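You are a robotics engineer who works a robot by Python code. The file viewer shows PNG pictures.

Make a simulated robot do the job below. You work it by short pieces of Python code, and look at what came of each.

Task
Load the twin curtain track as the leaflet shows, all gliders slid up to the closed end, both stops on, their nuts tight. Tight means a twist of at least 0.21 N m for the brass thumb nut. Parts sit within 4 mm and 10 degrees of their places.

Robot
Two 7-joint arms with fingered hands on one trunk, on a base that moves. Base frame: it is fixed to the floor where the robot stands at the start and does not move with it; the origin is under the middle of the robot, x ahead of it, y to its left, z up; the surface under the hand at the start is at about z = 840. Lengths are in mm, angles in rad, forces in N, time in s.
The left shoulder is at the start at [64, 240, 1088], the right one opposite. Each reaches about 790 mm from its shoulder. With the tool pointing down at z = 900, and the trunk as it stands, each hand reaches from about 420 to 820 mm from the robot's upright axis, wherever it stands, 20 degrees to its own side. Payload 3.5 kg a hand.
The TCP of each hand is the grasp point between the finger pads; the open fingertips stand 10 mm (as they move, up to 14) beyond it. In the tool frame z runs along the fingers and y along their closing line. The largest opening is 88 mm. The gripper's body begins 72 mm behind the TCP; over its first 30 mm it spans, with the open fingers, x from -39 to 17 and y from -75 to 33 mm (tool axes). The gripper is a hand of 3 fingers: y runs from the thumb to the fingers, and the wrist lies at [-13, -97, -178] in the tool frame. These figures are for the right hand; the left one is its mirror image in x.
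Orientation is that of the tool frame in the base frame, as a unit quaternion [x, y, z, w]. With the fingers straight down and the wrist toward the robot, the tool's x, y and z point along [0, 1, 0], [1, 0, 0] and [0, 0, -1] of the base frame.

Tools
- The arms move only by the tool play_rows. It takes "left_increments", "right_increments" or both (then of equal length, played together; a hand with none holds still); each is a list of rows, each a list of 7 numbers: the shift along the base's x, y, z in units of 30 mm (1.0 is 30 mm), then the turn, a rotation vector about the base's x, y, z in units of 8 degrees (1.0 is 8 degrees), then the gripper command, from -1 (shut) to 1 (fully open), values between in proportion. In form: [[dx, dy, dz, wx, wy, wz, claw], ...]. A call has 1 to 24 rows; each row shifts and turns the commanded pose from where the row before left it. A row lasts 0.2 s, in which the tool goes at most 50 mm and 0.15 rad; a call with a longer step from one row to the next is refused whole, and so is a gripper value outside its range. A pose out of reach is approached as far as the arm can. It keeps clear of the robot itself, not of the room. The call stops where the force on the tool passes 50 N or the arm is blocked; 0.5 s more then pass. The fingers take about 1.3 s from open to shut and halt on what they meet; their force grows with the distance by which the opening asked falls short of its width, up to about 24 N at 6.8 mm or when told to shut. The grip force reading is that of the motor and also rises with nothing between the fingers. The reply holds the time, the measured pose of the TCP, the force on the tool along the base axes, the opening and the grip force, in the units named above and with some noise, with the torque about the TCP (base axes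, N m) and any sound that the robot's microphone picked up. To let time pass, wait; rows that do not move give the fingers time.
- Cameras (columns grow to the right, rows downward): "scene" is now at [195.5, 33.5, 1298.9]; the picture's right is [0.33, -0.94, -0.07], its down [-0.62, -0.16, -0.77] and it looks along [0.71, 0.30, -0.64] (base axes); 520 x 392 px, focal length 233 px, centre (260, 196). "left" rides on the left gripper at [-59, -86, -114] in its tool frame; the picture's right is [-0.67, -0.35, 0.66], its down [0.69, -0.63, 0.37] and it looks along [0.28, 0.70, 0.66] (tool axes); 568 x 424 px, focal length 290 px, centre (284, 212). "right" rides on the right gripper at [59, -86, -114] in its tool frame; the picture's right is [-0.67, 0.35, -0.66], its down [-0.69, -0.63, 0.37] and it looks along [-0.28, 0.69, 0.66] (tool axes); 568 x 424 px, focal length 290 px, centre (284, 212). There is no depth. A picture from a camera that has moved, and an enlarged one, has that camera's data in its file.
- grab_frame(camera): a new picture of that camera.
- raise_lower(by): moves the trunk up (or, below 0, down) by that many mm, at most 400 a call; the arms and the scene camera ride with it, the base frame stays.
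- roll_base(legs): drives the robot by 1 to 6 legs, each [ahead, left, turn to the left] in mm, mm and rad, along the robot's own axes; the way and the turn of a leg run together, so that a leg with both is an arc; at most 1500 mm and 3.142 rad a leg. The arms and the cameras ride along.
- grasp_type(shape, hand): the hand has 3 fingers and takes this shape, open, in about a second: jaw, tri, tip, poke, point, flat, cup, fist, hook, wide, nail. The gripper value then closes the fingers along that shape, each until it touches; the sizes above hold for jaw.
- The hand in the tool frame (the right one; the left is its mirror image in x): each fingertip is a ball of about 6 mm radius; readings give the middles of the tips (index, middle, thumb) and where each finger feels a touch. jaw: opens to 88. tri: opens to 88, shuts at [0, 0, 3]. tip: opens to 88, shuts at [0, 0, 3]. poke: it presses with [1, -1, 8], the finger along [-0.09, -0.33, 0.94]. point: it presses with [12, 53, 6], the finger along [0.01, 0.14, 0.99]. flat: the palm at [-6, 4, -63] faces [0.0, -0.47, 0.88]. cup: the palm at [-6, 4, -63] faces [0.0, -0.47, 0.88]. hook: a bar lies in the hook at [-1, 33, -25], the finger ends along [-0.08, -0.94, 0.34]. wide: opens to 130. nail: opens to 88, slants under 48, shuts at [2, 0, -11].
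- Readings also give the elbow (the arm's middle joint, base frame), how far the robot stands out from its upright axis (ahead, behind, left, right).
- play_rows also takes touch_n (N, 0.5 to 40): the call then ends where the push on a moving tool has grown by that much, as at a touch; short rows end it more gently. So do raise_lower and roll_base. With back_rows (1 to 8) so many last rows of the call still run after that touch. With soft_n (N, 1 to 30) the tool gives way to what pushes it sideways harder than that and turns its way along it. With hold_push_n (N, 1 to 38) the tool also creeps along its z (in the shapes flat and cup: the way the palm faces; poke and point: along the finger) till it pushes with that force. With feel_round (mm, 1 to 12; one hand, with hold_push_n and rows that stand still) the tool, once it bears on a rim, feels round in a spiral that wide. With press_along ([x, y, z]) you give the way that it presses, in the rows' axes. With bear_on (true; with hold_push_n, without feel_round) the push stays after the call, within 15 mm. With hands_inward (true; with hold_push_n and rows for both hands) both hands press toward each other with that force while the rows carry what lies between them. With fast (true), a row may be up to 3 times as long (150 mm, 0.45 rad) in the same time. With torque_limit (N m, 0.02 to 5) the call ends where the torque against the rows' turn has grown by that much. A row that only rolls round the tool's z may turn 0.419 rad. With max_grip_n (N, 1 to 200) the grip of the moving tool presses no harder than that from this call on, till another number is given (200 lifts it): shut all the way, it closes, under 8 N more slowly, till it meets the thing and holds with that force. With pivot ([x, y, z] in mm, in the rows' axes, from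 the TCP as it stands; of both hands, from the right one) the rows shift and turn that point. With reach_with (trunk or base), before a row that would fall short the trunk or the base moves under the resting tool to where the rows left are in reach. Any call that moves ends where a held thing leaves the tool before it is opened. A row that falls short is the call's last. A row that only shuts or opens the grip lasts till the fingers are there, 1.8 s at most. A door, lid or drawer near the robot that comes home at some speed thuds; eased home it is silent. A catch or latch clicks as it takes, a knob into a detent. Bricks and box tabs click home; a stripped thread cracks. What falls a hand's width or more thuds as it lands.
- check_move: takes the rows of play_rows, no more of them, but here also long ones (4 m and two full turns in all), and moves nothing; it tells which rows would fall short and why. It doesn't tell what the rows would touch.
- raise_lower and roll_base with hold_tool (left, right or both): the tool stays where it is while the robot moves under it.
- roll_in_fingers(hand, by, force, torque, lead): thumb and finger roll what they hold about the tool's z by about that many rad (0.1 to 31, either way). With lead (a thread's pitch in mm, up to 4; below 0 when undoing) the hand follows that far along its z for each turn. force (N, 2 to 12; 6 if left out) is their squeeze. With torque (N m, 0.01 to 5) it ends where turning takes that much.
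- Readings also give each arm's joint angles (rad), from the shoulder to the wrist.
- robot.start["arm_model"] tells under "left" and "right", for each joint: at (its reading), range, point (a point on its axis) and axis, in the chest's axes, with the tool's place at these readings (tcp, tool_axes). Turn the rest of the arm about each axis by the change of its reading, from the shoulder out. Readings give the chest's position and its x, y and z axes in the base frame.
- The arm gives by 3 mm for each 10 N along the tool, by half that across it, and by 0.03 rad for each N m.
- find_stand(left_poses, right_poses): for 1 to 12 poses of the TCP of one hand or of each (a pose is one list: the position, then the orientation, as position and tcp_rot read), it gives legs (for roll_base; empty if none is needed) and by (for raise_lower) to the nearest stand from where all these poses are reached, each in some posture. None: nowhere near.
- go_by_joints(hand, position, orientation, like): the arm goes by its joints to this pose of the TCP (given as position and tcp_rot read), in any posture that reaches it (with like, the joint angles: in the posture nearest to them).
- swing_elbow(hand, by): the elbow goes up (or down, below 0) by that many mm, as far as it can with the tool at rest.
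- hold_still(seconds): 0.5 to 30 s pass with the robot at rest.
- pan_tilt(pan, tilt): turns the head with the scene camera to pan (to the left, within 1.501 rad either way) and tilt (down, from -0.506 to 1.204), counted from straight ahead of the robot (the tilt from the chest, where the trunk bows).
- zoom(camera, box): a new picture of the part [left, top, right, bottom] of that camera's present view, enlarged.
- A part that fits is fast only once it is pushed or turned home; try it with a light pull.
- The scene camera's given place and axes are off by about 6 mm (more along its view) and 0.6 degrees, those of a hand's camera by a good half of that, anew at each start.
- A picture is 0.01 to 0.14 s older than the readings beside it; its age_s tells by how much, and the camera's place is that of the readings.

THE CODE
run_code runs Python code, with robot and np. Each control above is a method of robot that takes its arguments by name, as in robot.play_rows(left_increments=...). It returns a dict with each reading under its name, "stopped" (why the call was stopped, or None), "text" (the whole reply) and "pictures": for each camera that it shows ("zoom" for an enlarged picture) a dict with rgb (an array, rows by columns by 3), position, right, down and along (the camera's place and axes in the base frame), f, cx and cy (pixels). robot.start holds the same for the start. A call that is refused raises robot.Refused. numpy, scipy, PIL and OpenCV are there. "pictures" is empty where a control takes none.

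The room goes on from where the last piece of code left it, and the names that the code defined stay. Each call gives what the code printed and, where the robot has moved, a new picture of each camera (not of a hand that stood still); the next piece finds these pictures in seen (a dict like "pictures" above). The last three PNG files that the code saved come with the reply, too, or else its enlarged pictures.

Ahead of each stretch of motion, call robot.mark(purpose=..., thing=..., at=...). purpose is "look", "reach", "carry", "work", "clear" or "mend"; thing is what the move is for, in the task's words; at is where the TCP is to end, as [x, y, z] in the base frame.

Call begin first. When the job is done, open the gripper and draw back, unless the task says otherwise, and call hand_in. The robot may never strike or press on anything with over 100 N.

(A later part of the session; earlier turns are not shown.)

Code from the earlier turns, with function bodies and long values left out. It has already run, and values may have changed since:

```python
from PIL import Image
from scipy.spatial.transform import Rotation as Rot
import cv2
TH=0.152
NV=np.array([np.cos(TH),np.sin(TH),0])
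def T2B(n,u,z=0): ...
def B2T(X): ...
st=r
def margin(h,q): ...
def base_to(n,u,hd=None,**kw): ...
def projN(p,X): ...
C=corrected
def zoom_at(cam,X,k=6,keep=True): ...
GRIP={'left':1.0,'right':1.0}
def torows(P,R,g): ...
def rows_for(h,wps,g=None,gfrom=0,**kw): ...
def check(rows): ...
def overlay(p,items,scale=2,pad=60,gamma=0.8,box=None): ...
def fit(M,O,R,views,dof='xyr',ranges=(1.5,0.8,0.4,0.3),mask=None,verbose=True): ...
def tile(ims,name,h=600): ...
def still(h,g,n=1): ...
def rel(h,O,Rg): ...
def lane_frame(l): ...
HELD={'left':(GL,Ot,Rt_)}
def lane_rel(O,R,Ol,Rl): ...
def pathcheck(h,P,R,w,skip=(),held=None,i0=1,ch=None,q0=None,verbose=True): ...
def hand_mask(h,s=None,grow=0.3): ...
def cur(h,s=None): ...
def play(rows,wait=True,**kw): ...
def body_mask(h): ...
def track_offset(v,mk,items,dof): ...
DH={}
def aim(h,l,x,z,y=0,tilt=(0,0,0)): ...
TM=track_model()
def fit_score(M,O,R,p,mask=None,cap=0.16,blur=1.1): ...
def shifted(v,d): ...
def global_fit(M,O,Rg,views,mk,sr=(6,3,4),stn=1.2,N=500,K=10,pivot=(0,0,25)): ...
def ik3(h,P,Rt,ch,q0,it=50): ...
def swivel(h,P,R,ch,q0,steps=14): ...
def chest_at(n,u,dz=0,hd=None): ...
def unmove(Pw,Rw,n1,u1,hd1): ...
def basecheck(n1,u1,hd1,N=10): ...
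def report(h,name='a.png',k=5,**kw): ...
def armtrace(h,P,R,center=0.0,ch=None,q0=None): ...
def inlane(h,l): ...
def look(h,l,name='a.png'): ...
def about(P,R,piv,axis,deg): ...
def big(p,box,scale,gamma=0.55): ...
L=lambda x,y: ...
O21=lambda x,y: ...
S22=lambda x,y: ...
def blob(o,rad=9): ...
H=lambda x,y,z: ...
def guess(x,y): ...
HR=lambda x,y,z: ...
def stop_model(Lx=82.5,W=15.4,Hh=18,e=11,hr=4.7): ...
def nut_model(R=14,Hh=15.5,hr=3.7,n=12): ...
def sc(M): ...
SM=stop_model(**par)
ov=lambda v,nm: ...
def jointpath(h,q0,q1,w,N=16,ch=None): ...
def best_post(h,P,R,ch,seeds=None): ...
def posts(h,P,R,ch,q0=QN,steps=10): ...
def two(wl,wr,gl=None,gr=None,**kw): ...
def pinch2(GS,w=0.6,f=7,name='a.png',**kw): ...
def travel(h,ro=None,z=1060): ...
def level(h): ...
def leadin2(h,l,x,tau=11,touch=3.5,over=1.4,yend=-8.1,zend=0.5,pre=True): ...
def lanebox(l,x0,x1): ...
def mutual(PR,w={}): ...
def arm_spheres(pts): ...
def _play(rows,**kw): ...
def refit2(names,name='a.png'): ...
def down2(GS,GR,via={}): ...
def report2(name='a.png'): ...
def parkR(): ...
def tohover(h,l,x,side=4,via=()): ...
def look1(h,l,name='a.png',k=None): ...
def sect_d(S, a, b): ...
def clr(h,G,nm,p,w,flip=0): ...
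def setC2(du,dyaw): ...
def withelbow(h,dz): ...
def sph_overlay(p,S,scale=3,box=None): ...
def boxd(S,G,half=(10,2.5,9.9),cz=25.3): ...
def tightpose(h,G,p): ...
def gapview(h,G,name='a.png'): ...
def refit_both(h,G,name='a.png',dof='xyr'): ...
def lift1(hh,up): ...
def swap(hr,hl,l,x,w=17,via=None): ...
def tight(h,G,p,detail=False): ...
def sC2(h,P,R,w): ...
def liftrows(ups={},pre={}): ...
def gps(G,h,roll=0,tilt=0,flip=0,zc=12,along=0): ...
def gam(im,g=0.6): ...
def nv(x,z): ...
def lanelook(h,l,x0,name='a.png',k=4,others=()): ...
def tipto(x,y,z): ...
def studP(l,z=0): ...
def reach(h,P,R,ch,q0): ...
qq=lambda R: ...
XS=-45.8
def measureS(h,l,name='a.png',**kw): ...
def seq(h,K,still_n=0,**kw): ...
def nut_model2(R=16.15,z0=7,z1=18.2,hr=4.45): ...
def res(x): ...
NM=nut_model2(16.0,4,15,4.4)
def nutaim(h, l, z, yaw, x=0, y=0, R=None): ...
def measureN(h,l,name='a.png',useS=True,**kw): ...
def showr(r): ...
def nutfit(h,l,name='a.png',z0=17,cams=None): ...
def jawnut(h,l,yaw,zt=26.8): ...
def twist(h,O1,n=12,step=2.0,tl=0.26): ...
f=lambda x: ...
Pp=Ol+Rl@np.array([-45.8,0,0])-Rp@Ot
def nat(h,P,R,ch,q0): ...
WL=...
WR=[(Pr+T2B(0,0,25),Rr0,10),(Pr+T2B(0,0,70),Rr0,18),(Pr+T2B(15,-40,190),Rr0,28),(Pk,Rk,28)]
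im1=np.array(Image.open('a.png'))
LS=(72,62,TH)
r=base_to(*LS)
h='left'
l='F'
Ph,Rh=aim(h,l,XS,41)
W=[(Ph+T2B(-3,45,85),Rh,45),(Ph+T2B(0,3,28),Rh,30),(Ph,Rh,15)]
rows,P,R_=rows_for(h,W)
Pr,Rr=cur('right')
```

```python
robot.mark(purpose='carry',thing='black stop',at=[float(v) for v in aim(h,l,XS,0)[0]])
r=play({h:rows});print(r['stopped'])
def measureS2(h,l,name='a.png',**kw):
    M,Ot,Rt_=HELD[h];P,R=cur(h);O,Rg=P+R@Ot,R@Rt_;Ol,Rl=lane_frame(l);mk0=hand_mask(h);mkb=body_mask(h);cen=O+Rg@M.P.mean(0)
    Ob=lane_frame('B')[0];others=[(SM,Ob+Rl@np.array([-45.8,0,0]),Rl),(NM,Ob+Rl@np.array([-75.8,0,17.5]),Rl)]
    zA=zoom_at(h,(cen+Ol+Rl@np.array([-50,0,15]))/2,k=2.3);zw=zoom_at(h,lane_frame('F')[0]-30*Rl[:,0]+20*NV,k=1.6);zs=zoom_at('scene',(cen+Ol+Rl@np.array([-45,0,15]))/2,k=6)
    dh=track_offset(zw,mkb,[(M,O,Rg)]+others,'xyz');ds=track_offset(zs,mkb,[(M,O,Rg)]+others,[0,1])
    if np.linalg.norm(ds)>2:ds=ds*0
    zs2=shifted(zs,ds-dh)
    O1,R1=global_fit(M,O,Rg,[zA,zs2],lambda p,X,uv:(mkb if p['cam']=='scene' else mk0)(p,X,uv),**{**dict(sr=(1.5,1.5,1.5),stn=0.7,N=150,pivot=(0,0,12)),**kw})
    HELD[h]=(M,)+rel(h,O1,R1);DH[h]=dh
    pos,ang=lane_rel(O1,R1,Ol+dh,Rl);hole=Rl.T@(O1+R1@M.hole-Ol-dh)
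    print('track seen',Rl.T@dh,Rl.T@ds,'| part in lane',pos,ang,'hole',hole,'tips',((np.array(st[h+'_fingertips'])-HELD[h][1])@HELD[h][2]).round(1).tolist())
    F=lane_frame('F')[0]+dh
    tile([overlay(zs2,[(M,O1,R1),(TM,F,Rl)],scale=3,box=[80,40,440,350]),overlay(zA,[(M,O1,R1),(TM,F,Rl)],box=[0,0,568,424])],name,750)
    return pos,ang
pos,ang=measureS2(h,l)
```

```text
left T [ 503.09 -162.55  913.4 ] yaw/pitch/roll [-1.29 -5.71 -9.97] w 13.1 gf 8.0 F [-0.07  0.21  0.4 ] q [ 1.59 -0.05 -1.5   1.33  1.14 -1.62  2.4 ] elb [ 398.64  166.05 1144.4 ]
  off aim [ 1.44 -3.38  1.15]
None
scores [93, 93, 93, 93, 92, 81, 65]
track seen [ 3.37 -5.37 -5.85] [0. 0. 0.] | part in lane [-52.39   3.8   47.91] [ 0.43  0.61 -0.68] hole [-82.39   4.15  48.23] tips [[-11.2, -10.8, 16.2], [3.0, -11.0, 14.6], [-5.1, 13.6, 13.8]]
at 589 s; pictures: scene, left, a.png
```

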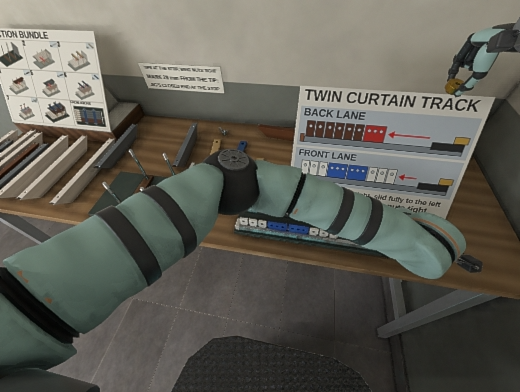

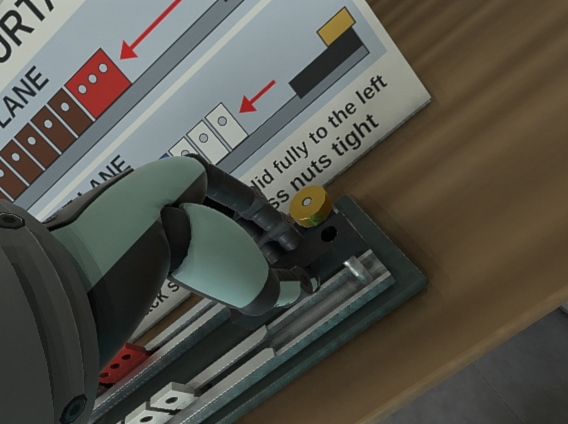

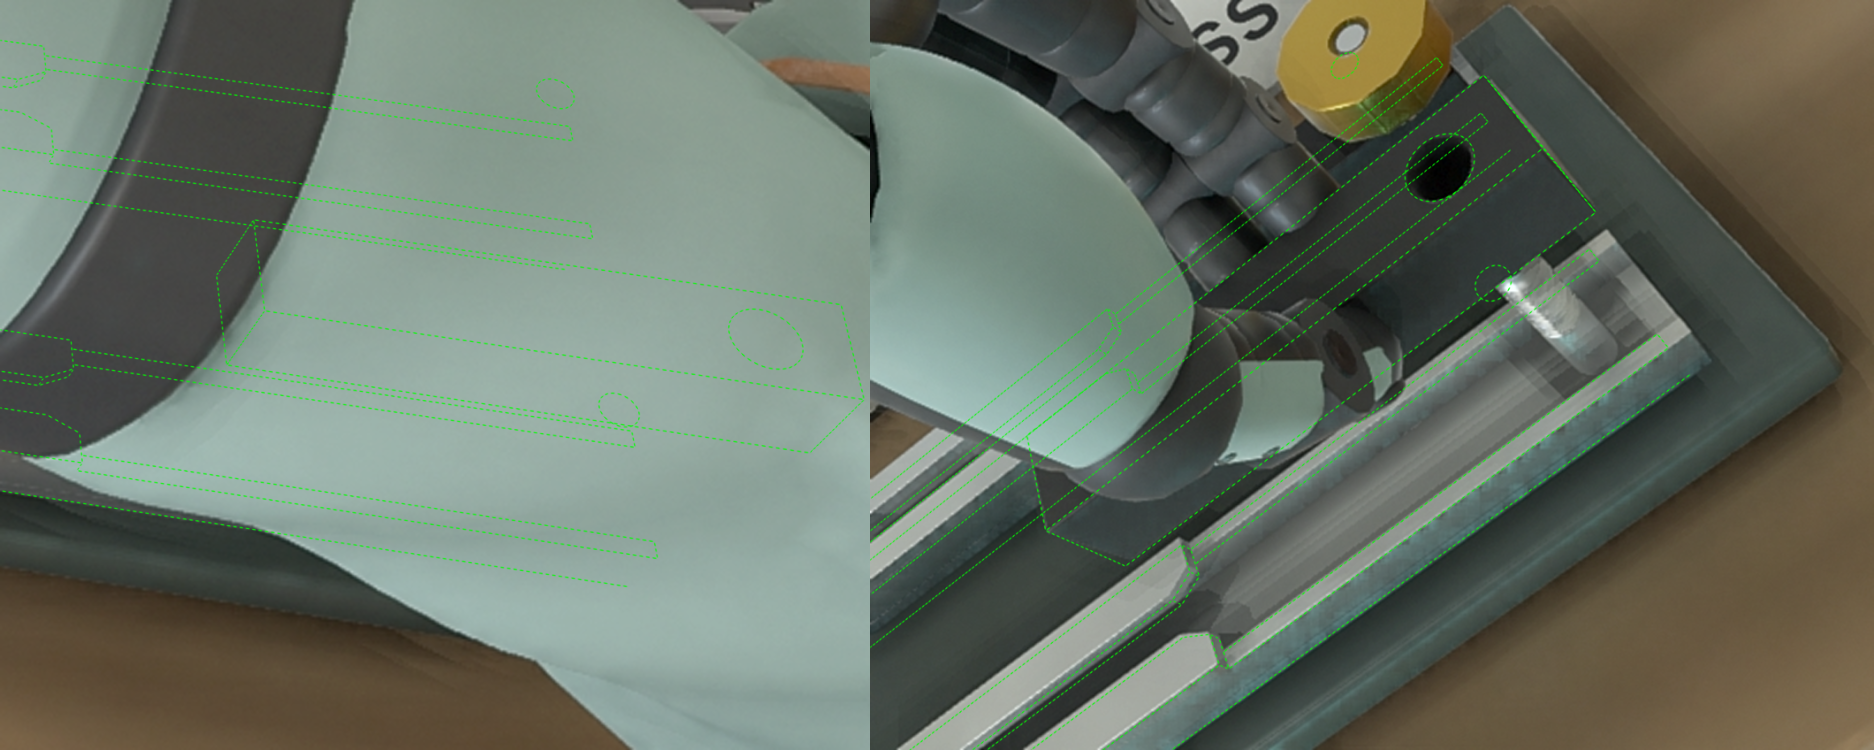

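```python
def track_offset(v,mk,items,dof):
    Ol,Rl=lane_frame('F')
    hulls=[cv2.convexHull(projN(C(v),M.P@R.T+O)[0].astype(np.float32)) for M,O,R in items]
    P=TM.P@Rl.T+Ol;uv0=projN(C(v),P)[0];H,W_=v['rgb'].shape[:2]
    def m(p,X,uv):
        ok=mk(p,X,uv)&(uv[:,0]>2)&(uv[:,1]>2)&(uv[:,0]<W_-2)&(uv[:,1]<H-2)
        for hull in hulls:
            img=np.zeros((H,W_),np.uint8);cv2.fillConvexPoly(img,hull.astype(np.int32),1);img=cv2.dilate(img,np.ones((11,11),np.uint8))
            ok&=img[np.clip(uv[:,1].astype(int),0,H-1),np.clip(uv[:,0].astype(int),0,W_-1)]==0
        return ok
    out=[]
    for d in([(a,b,c) for a in(-2.5,0,2.5) for b in(-1.5,0,1.5) for c in(-1,1)] if v['cam']!='scene' else[(0,0,0)]):
        O2,R2=fit(TM,Ol+Rl@np.array(d,float),Rl,[v],dof=dof,ranges=(1.0,0.6,0.35),mask=m,verbose=False)
        if np.linalg.norm(O2-Ol)<5.5:out.append((fit_score(TM,O2,R2,v,m),O2-Ol))
    if not out:return np.zeros(3)
    return max(out,key=lambda a:a[0])[1]
pos,ang=measureS2(h,l)
```

```text
scores [94, 94, 94, 94, 93, 82, 82]
track seen [-1.44 -0.39  3.25] [0. 0. 0.] | part in lane [-47.56  -1.21  38.83] [ 0.27  0.59 -0.64] hole [-77.56  -0.87  39.13] tips [[-11.2, -10.8, 16.2], [3.0, -11.0, 14.5], [-5.1, 13.6, 13.8]]
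at 589 s; pictures: a.png
```

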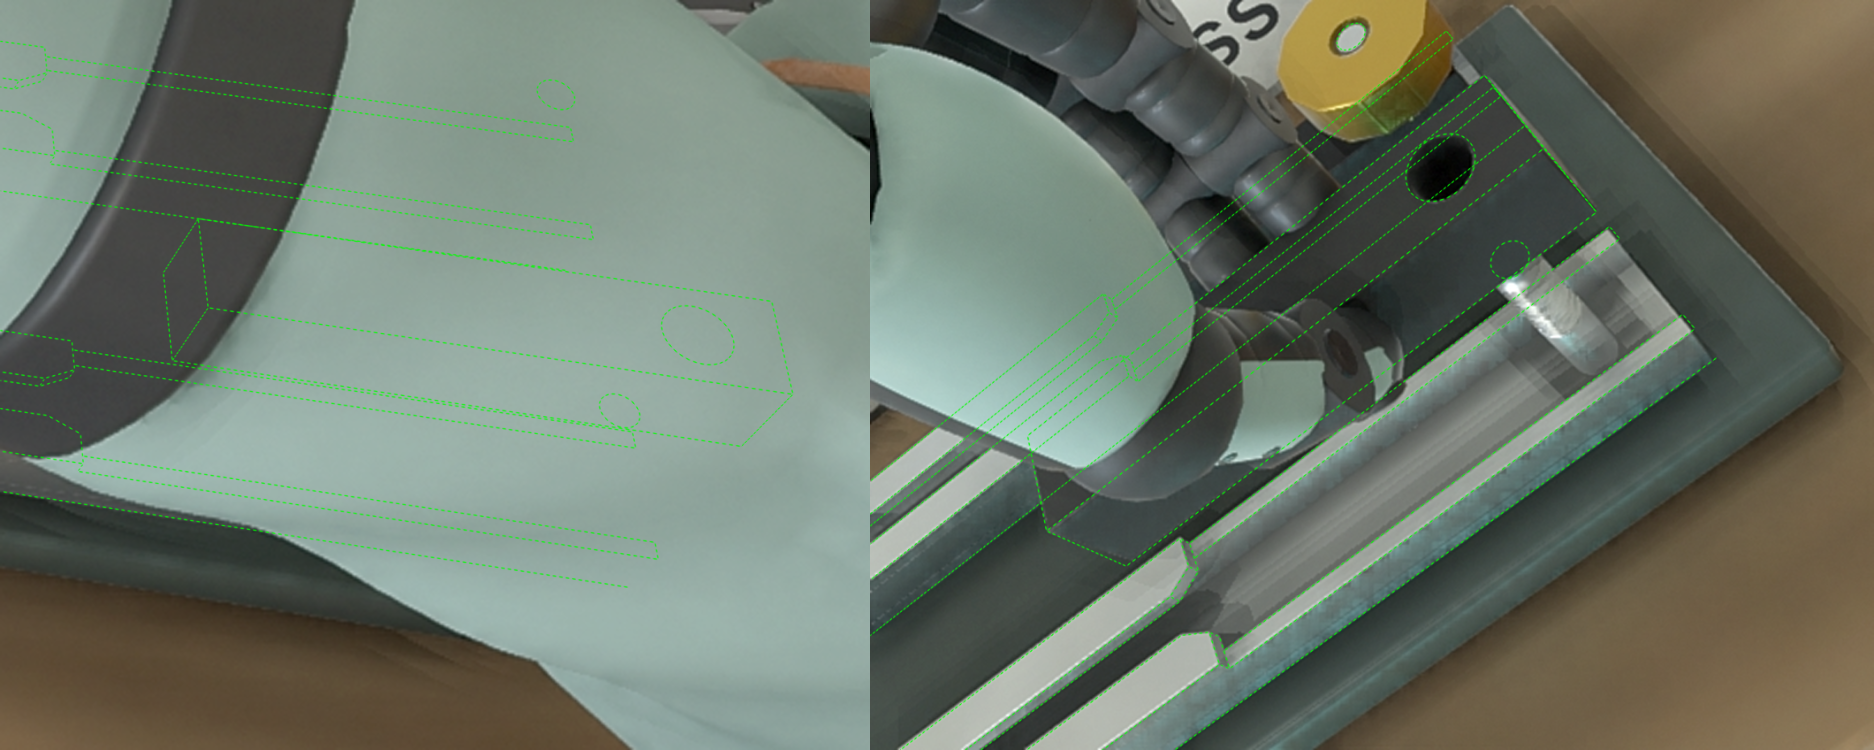

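```python
r=seq(h,[aim(h,l,XS+0.2,z,y=-0.5) for z in(36,33,30,25,19,14,10.5)],2,touch_n=2.5);print(r['stopped'])
pos,ang=measureS2(h,l)
```

```text
left T [ 503.91 -159.84  885.9 ] yaw/pitch/roll [-0.82 -5.87 -9.36] w 13.1 gf 8.1 F [-0.24  0.44  0.3 ] q [ 1.56 -0.08 -1.56  1.28  1.1  -1.58  2.42] elb [ 393.91  159.6  1134.5 ]
  off aim [-0.54  0.06 -1.08]
mean F in lane [ 1.09 -0.78  0.6 ]
None
scores [99, 99, 99, 99, 99, 99, 99]
track seen [-1.67  0.81  0.79] [0. 0. 0.] | part in lane [-45.66  -1.61  11.55] [-0.46  1.55  1.26] hole [-75.64  -2.27  12.37] tips [[-11.6, -10.2, 16.1], [2.7, -10.7, 14.9], [-7.0, 13.8, 14.5]]
at 591 s; pictures: scene, left, a.png
```

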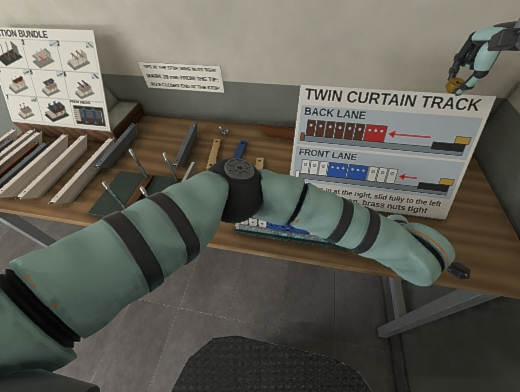

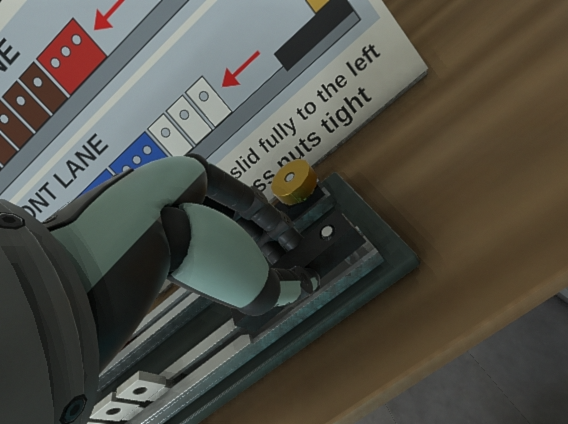

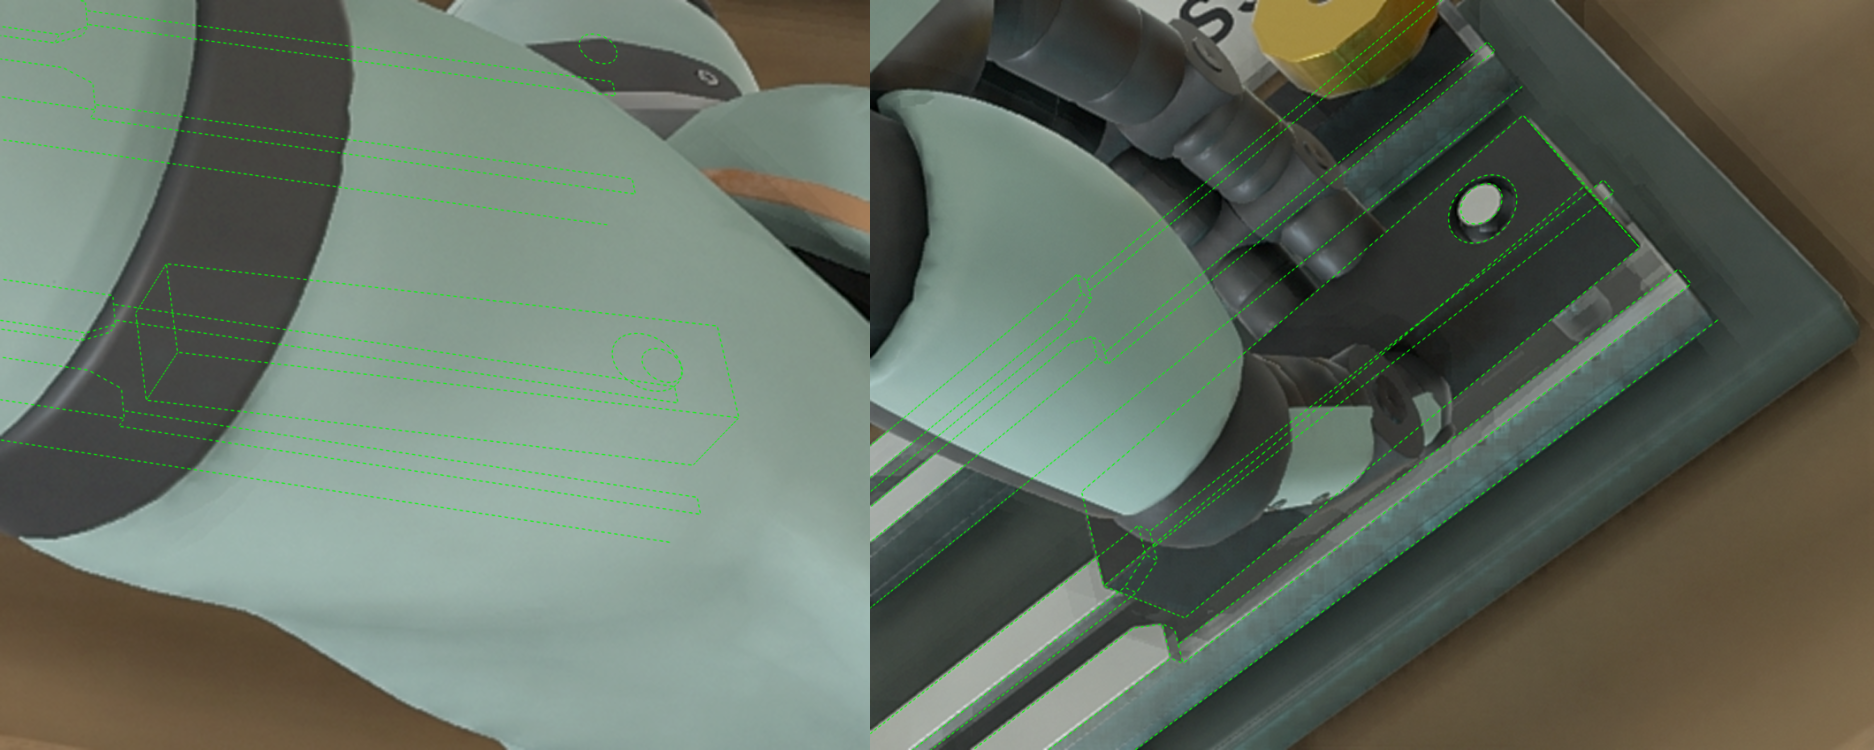

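```python
Ol,Rl=lane_frame(l);zh=zoom_at(h,Ol+DH[h]+Rl@np.array([-75.8,0,30]),k=10)
zz=zoom_at(h,Ol+DH[h]+Rl@np.array([-78,5,12]),k=5)
tile([gam(overlay(zh,[],scale=2,box=[0,0,568,424]),0.7),gam(overlay(zz,[],scale=2,box=[0,0,568,424]),0.7)],'a.png',700)
M,Ot,Rt_=HELD[h];P,R=cur(h);cam=C(zh)['position'];d=cam-(P+R@(Ot+Rt_@np.array([-30,0,17])));print(Rl.T@d,np.linalg.norm(d))
```

```text
[-12.69 105.56 115.84] 157.23238469992782
at 591 s; pictures: a.png
```

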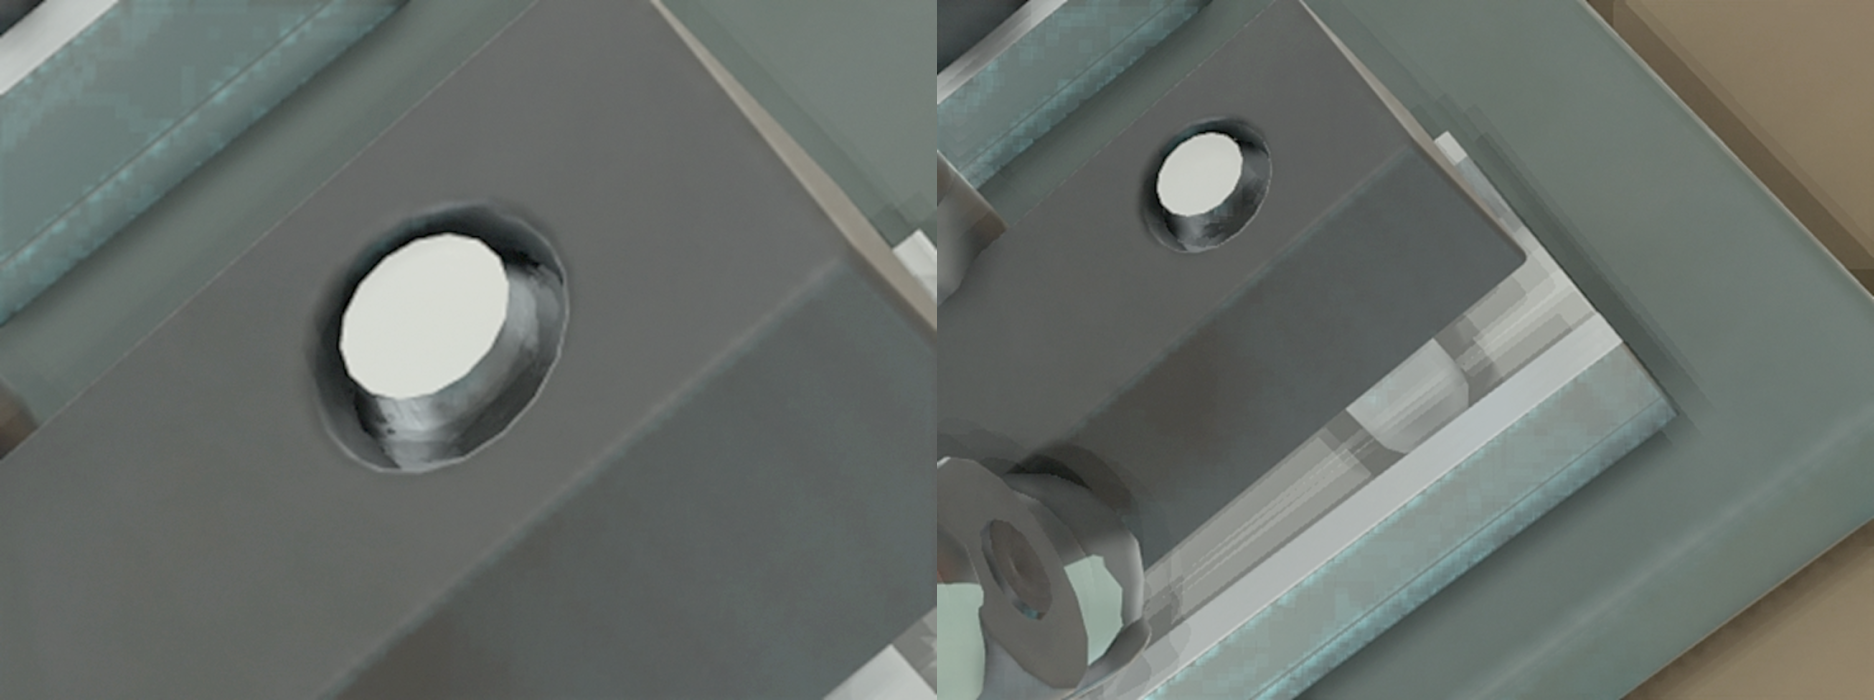

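```python
M,Ot,Rt_=HELD[h];P,R=cur(h);HELD[h]=(M,Ot+R.T@(d/np.linalg.norm(d))*3.4,Rt_);print(inlane(h,l))
XS3=inlane(h,l)[0][0]+0.4
K=[aim(h,l,XS3,z,y=y,tilt=(tx,0,yw)) for z,y,tx,yw in[(10.8,-0.8,-2.2,-0.8),(8.3,-0.9,-2.2,-0.8),(6.5,-0.9,-2.2,-0.8),(6.2,-0.2,-2.2,-0.2),(6.0,0.5,-2.2,0.3),(4.6,0.6,-1.5,0.2),(2.6,0.3,-0.7,0),(0.5,0.1,0,0)]]
r=seq(h,K,2,touch_n=4.5);print(r['stopped'],st[h+'_wrist_torque']);print('by kinematics',inlane(h,l))
pos,ang=measureS2(h,l,stn=1.5)
```

```text
(array([-45.93,   0.67,  14.06]), array([-0.46,  1.55,  1.26]))
STOPPED: stopped in row 3 (left hand): the force on the tool changed by as much as was asked; the commanded pose now lies on the row's line, as far along as the tool got
left T [ 504.22 -159.79  884.5 ] yaw/pitch/roll [-2.91 -7.24 -8.01] w 13.6 gf 8.0 F [0.2  0.68 0.7 ] q [ 1.56 -0.08 -1.57  1.29  1.08 -1.57  2.39] elb [ 394.89  158.74 1132.3 ]
stopped in row 3 (left hand): the force on the tool changed by as much as was asked; the commanded pose now lies on the row's line, as far along as the tool got [-0.01, -0.01, 0.01]
by kinematics (array([-44.88,  -0.77,  13.16]), array([-1.84,  0.25, -0.57]))
scores [107, 86, 85, 85, 82, 81, 72]
track seen [-0.95  0.73  1.46] [0. 0. 0.] | part in lane [-46.39  -2.12  11.67] [-1.56  5.45 -1.91] hole [-76.24  -1.13  14.52] tips [[-11.6, -11.2, 13.5], [2.7, -11.4, 13.6], [-7.4, 12.9, 12.1]]
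at 592 s; pictures: scene, a.png
```

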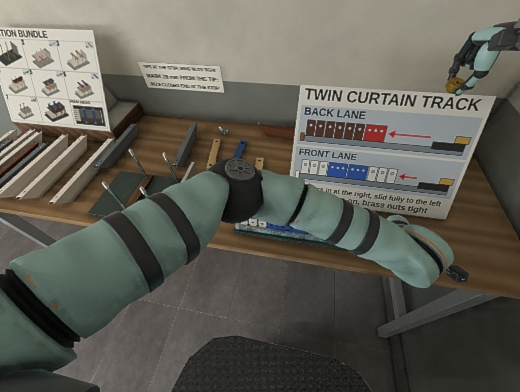

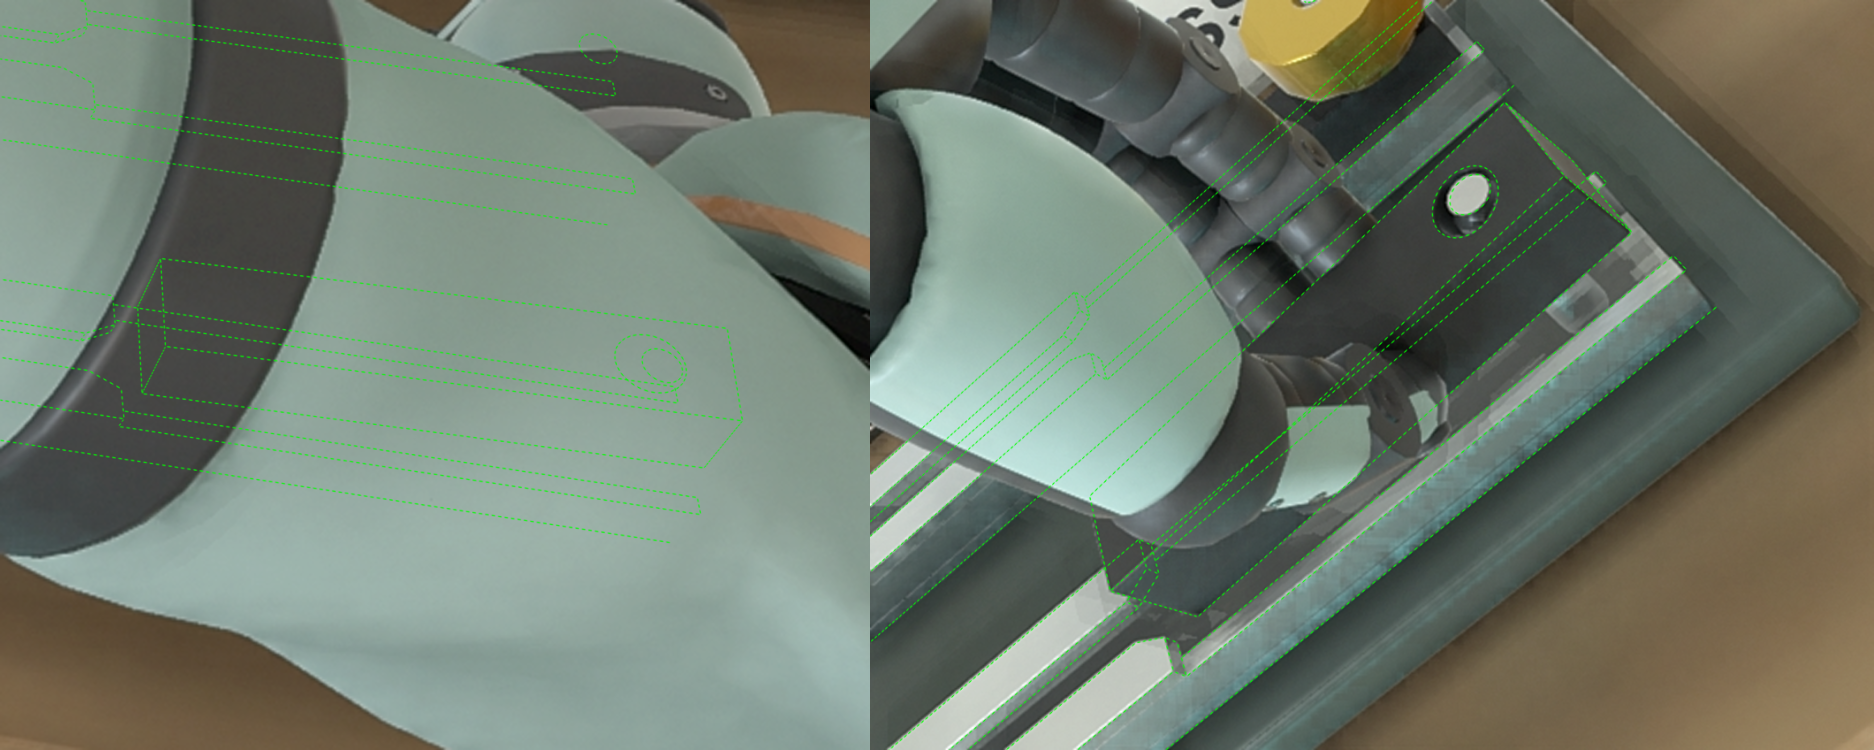

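```python
def aimH(h,l,xh,zh,yh,tx,pt,yw):
    Rm=Rot.from_euler('xyz',np.radians([tx,pt,yw])).as_matrix();c=np.array([xh,yh,zh])-Rm@SM.hole
    return aim(h,l,c[0],c[2],y=c[1],tilt=(tx,pt,yw))
def xh(pt):return -75.45-8.5*np.sin(np.radians(pt))
K=[aimH(h,l,xh(pt),z,y,tx,pt,yw) for z,y,tx,pt,yw in[(14.4,-0.8,-1.0,2.5,-1.3),(13.6,-0.5,-0.5,-0.3,-0.4),(11.5,-0.3,-0.3,-1.6,0),(9.2,-0.3,0,-2.0,0)]]
r=seq(h,K,2,touch_n=3);print(r['stopped'],st[h+'_wrist_torque']);print('by kinematics',inlane(h,l))
pos,ang=measureS2(h,l,stn=1.0,sr=(1.5,3,1.5))
```

```text
STOPPED: stopped in row 5 (left hand): the force on the tool changed by as much as was asked; the commanded pose now lies on the row's line, as far along as the tool got
left T [ 503.88 -160.04  885.4 ] yaw/pitch/roll [-2.   -6.03 -1.09] w 13.6 gf 7.9 F [0.65 0.91 0.  ] q [ 1.59 -0.16 -1.55  1.16  1.2  -1.67  2.32] elb [ 380.4   137.49 1134.7 ]
stopped in row 5 (left hand): the force on the tool changed by as much as was asked; the commanded pose now lies on the row's line, as far along as the tool got [-0.01, 0.03, 0.02]
by kinematics (array([-46.11,  -1.  ,  13.58]), array([-0.46, -1.41, -0.11]))
scores [105, 105, 105, 105, 105, 105, 105]
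track seen [-1.71  0.14  1.47] [0. 0. 0.] | part in lane [-46.    -0.5   13.24] [-0.77  1.47  1.19] hole [-75.98  -1.12  14.02] tips [[-11.9, -11.0, 13.2], [2.4, -11.5, 14.0], [-7.0, 13.1, 12.2]]
at 594 s; pictures: scene, left, a.png
```

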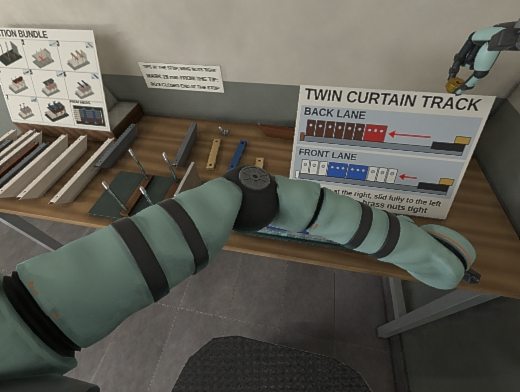

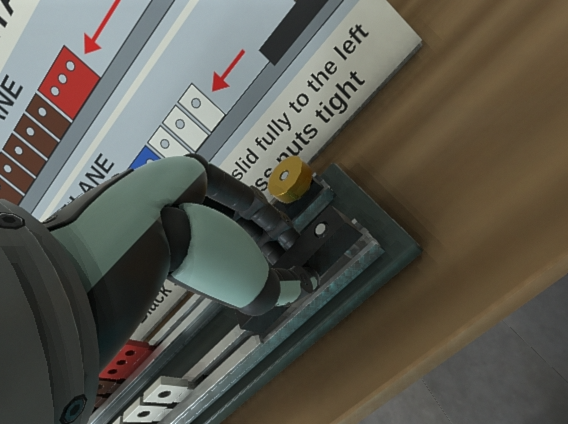

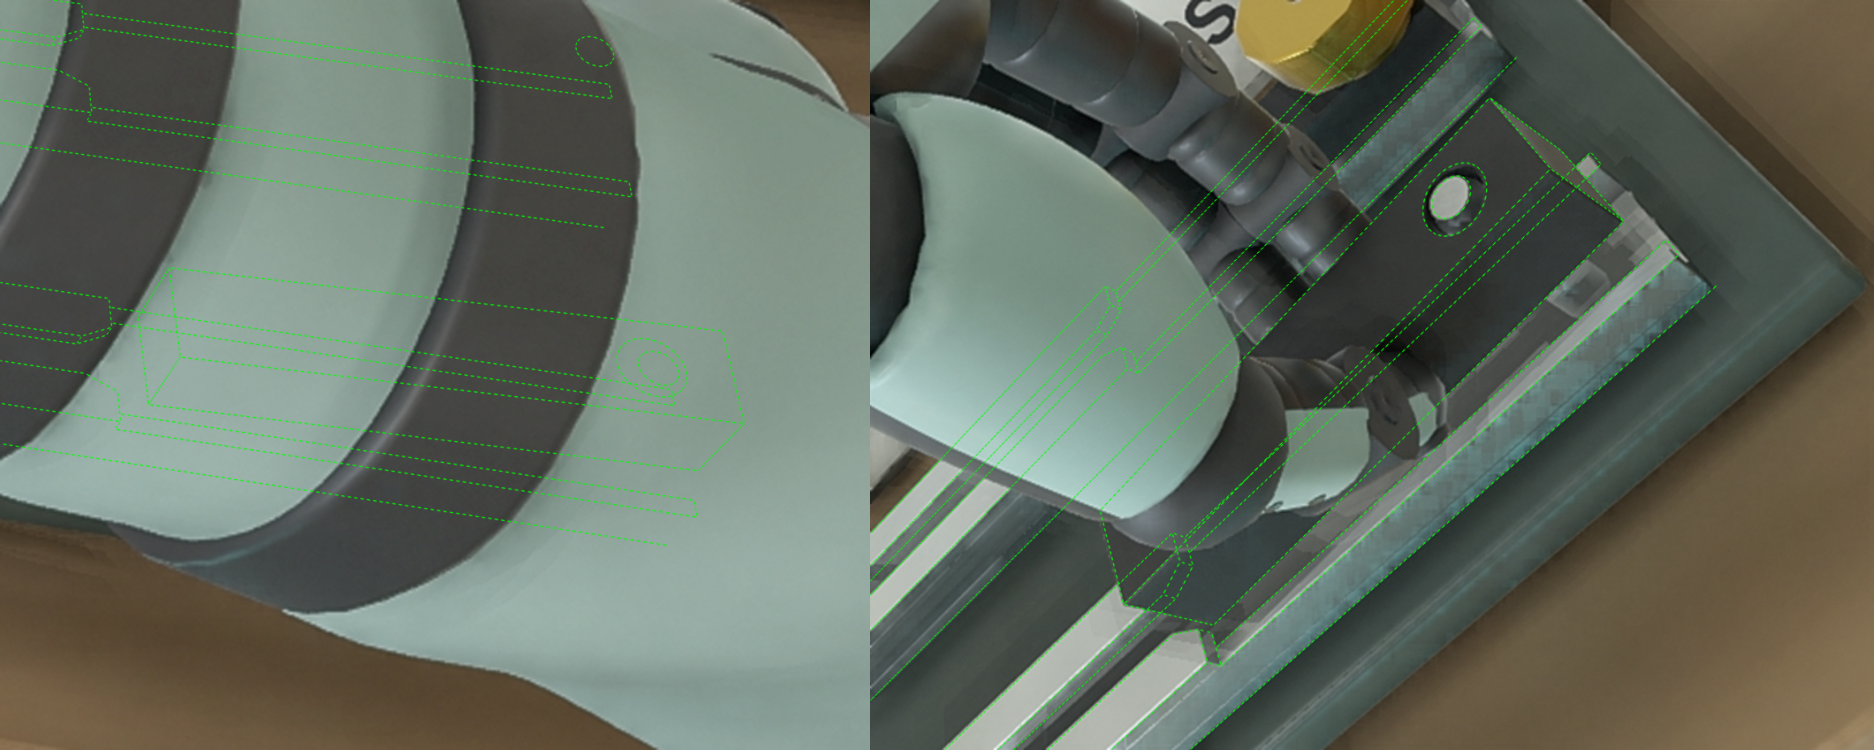

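```python
K=[aimH(h,l,x,z,y,tx,pt,yw) for x,z,y,tx,pt,yw in[(-75.85,14.3,-0.5,-0.5,1.0,0.4),(-75.7,14.0,0.1,-0.3,0.4,-0.2),(-75.6,12.6,0.25,-0.2,0,-0.3),(-75.6,11,0.1,0,-0.5,-0.2),(-75.6,9.4,0,0,-1,0)]]
r=seq(h,K,2,touch_n=3);print(r['stopped'],st[h+'_wrist_torque']);print('by kinematics',inlane(h,l))
pos,ang=measureS2(h,l,stn=1.0,sr=(1.5,3,1.5))
```

```text
STOPPED: stopped in row 6 (left hand): the force on the tool changed by as much as was asked; the commanded pose now lies on the row's line, as far along as the tool got
left T [ 503.33 -160.97  883.8 ] yaw/pitch/roll [-3.46 -5.3   0.65] w 13.7 gf 8.3 F [-0.18  1.44  0.7 ] q [ 1.59 -0.17 -1.54  1.14  1.21 -1.66  2.26] elb [ 379.31  131.68 1131.7 ]
stopped in row 6 (left hand): the force on the tool changed by as much as was asked; the commanded pose now lies on the row's line, as far along as the tool got [-0.04, -0.01, 0.03]
by kinematics (array([-45.49,   0.9 ,  11.68]), array([-0.04, -0.32, -0.25]))
scores [96, 96, 96, 96, 96, 96, 96]
track seen [-1.87  1.87  0.61] [0. 0. 0.] | part in lane [-46.06  -0.8   12.35] [0.37 3.35 0.18] hole [-76.    -0.89  14.11] tips [[-12.0, -10.8, 12.7], [2.2, -11.4, 14.4], [-7.0, 13.2, 11.8]]
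at 595 s; pictures: scene, a.png
```

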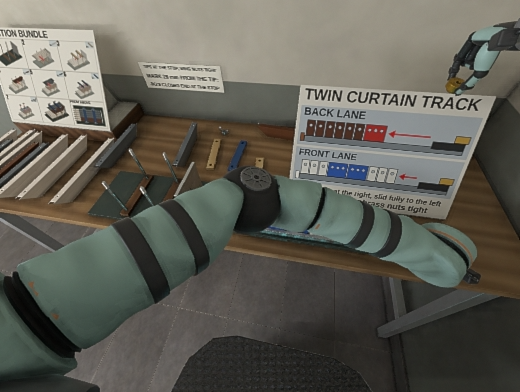

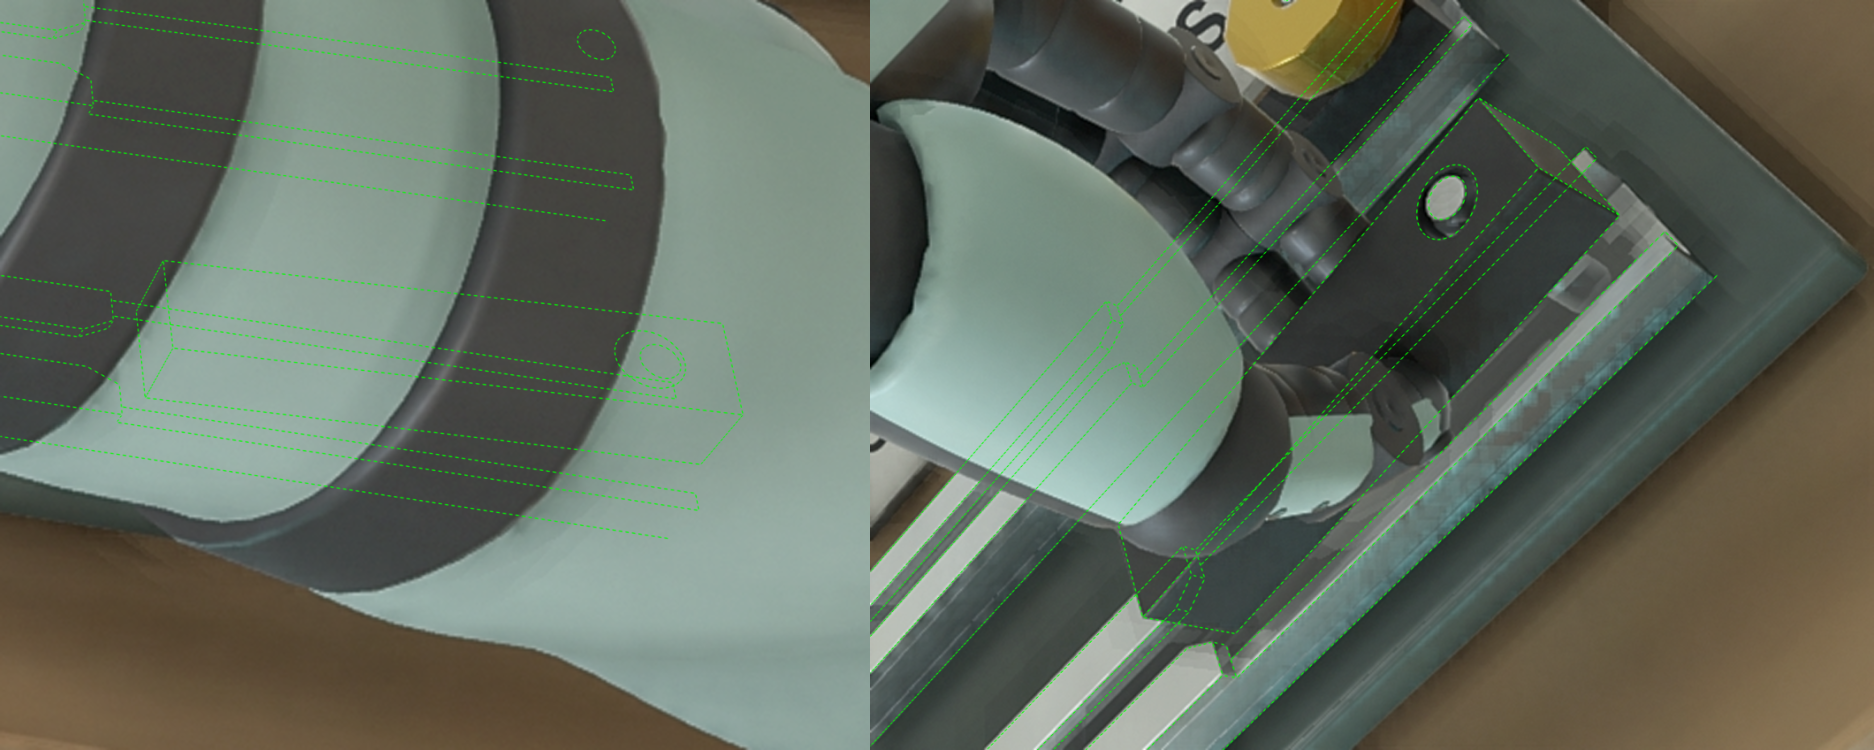

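```python
K=[aimH(h,l,x,z,y,tx,pt,yw) for x,z,y,tx,pt,yw in[(-75.7,14.1,-0.8,0.2,1.5,0.1),(-75.3,13.5,-0.7,0,0.3,0),(-74.9,13.0,-0.6,0,-0.2,0),(-74.5,12.7,-0.5,0,-0.4,0)]]
P0,R0=cur(h);rows=torows(np.array([P0]+[k[0] for k in K]),Rot.from_matrix([R0]+[k[1] for k in K]),GRIP[h]);txt=check({h:rows});print(txt[:200],margin(h,np.array(st[h+'_joint angles'])))
if 'every row' in txt:
    r=seq(h,K,3);print(r['stopped'],st[h+'_wrist_torque']);print('by kinematics',inlane(h,l))
    pos,ang=measureS2(h,l,stn=1.0,sr=(1.5,3,1.5))
```

```text
every row is in reach
left fingertips at the last pose, as now bent (base frame): [[534.0, -86.0, 882.0], [533.0, -72.0, 883.0], [510.0, -84.0, 881.0]] 0.23043
left T [ 503.41 -160.47  883.4 ] yaw/pitch/roll [-4.05 -5.7   4.32] w 13.7 gf 7.9 F [ 0.59 -0.09 -0.1 ] q [ 1.6  -0.21 -1.55  1.09  1.24 -1.7   2.23] elb [ 374.22  122.85 1133.6 ]
  off aim [0.61 0.28 0.27]
mean F in lane [-0.06 -0.63 -0.22]
None [-0.04, 0.0, -0.01]
by kinematics (array([-44.32,  -1.22,  13.15]), array([-0.33, -0.09, -0.24]))
scores [101, 101, 101, 101, 101, 101, 101]
track seen [-1.78  1.79  1.54] [0. 0. 0.] | part in lane [-44.46  -1.06  12.23] [-0.63 -1.37  0.1 ] hole [-74.45  -1.11  11.51] tips [[-11.8, -10.9, 12.9], [2.5, -11.6, 14.3], [-6.6, 13.1, 12.0]]
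at 597 s; pictures: scene, left, a.png
```

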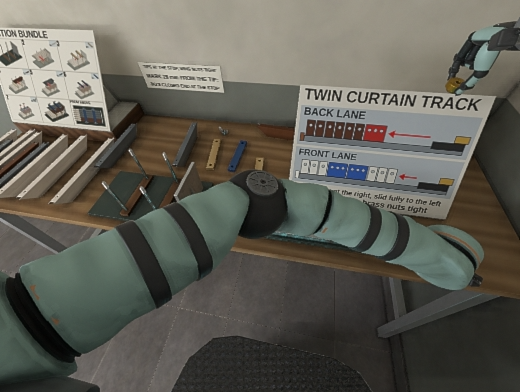

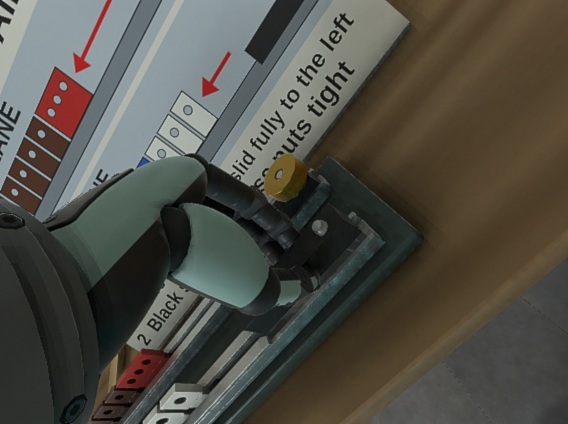

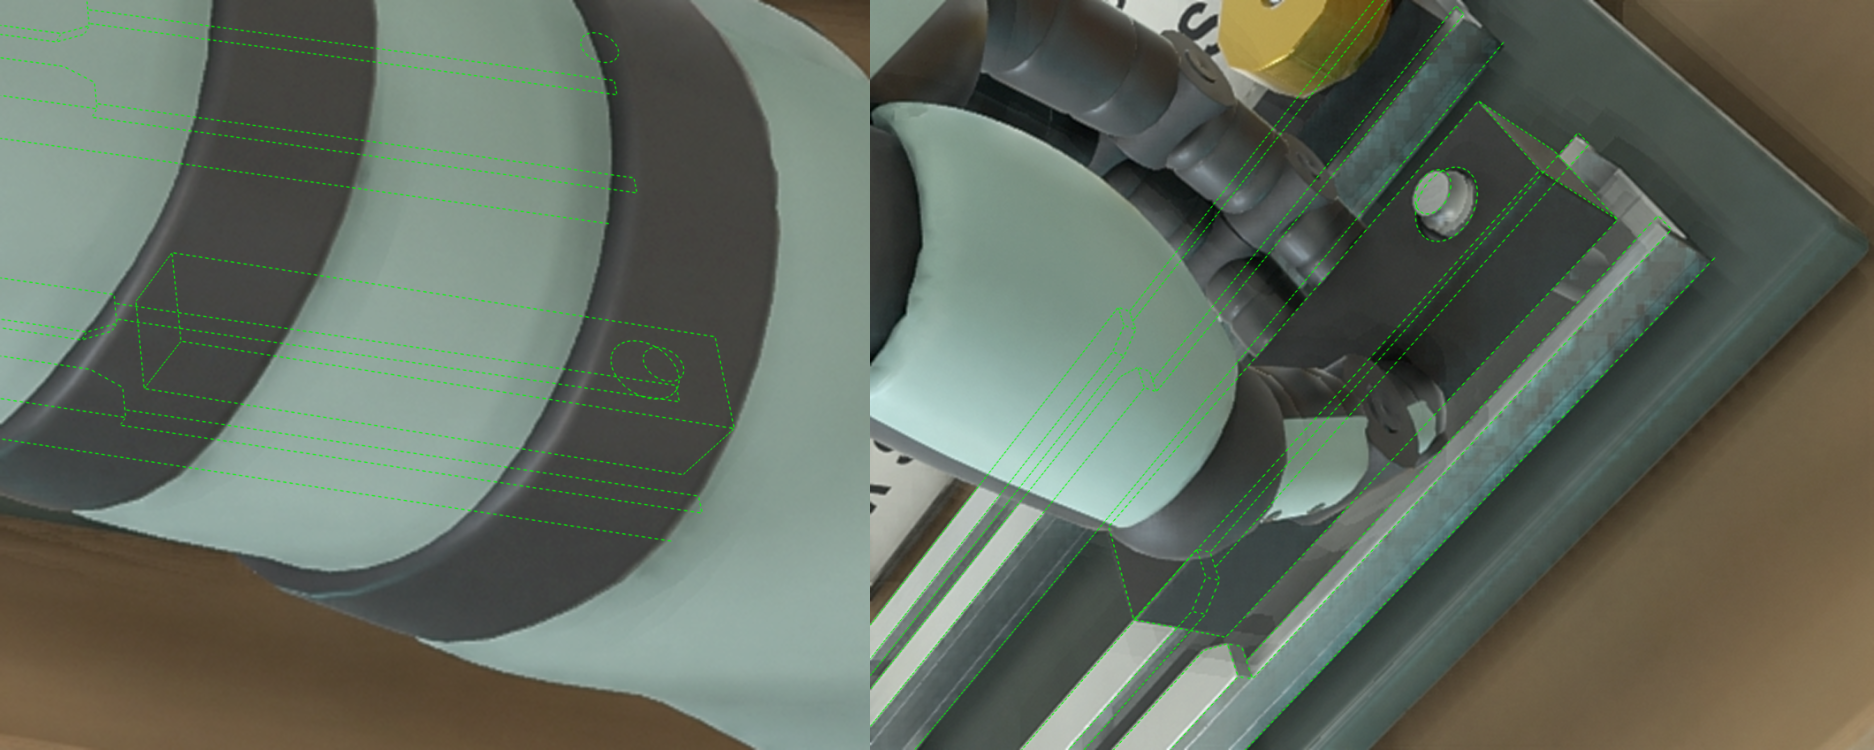

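```python
K=[aimH(h,l,x,z,y,tx,pt,yw) for x,z,y,tx,pt,yw in[(-74.6,9.6,-1.0,-0.3,-1.8,0),(-74.6,7.6,-1.0,0,-2.0,0),(-74.6,5.6,-0.95,0,-2.0,0),(-74.6,3.8,-0.9,0,-1.7,0),(-74.7,1.8,-0.9,0,-1.0,0),(-74.8,-0.3,-0.9,0,-0.2,0)]]
P0,R0=cur(h);rows=torows(np.array([P0]+[k[0] for k in K]),Rot.from_matrix([R0]+[k[1] for k in K]),GRIP[h]);txt=check({h:rows});print(txt[:100])
if 'every row' in txt:
    r=seq(h,K,2,touch_n=3);print(r['stopped'],st[h+'_wrist_torque']);print('by kinematics',inlane(h,l))
    pos,ang=measureS2(h,l,stn=1.0,sr=(1.5,3,1.5))
```

```text
every row is in reach
left fingertips at the last pose, as now bent (base frame): [[534.0, -86.0, 87
left T [ 503.63 -160.31  872.3 ] yaw/pitch/roll [-4.07 -5.09  3.45] w 14.0 gf 8.2 F [ 1.14 -0.48  0.4 ] q [ 1.58 -0.21 -1.56  1.07  1.21 -1.66  2.21] elb [ 373.35  125.11 1130.1 ]
  off aim [0.22 1.32 0.07]
mean F in lane [-0.35  0.08 -0.16]
None [-0.01, -0.03, -0.05]
by kinematics (array([-43.32,  -1.09,  -0.06]), array([ 0.01, -0.8 ,  0.28]))
scores [64, 64, 53, 53, 52, 51, 44]
track seen [-0.16  2.07  1.38] [0. 0. 0.] | part in lane [-44.51  -3.15   0.61] [-5.28 -0.37 -0.22] hole [-74.51  -3.04   0.42] tips [[-12.2, -10.3, 11.4], [2.9, -11.0, 12.6], [-6.1, 13.6, 13.0]]
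at 599 s; pictures: scene, left, a.png
```

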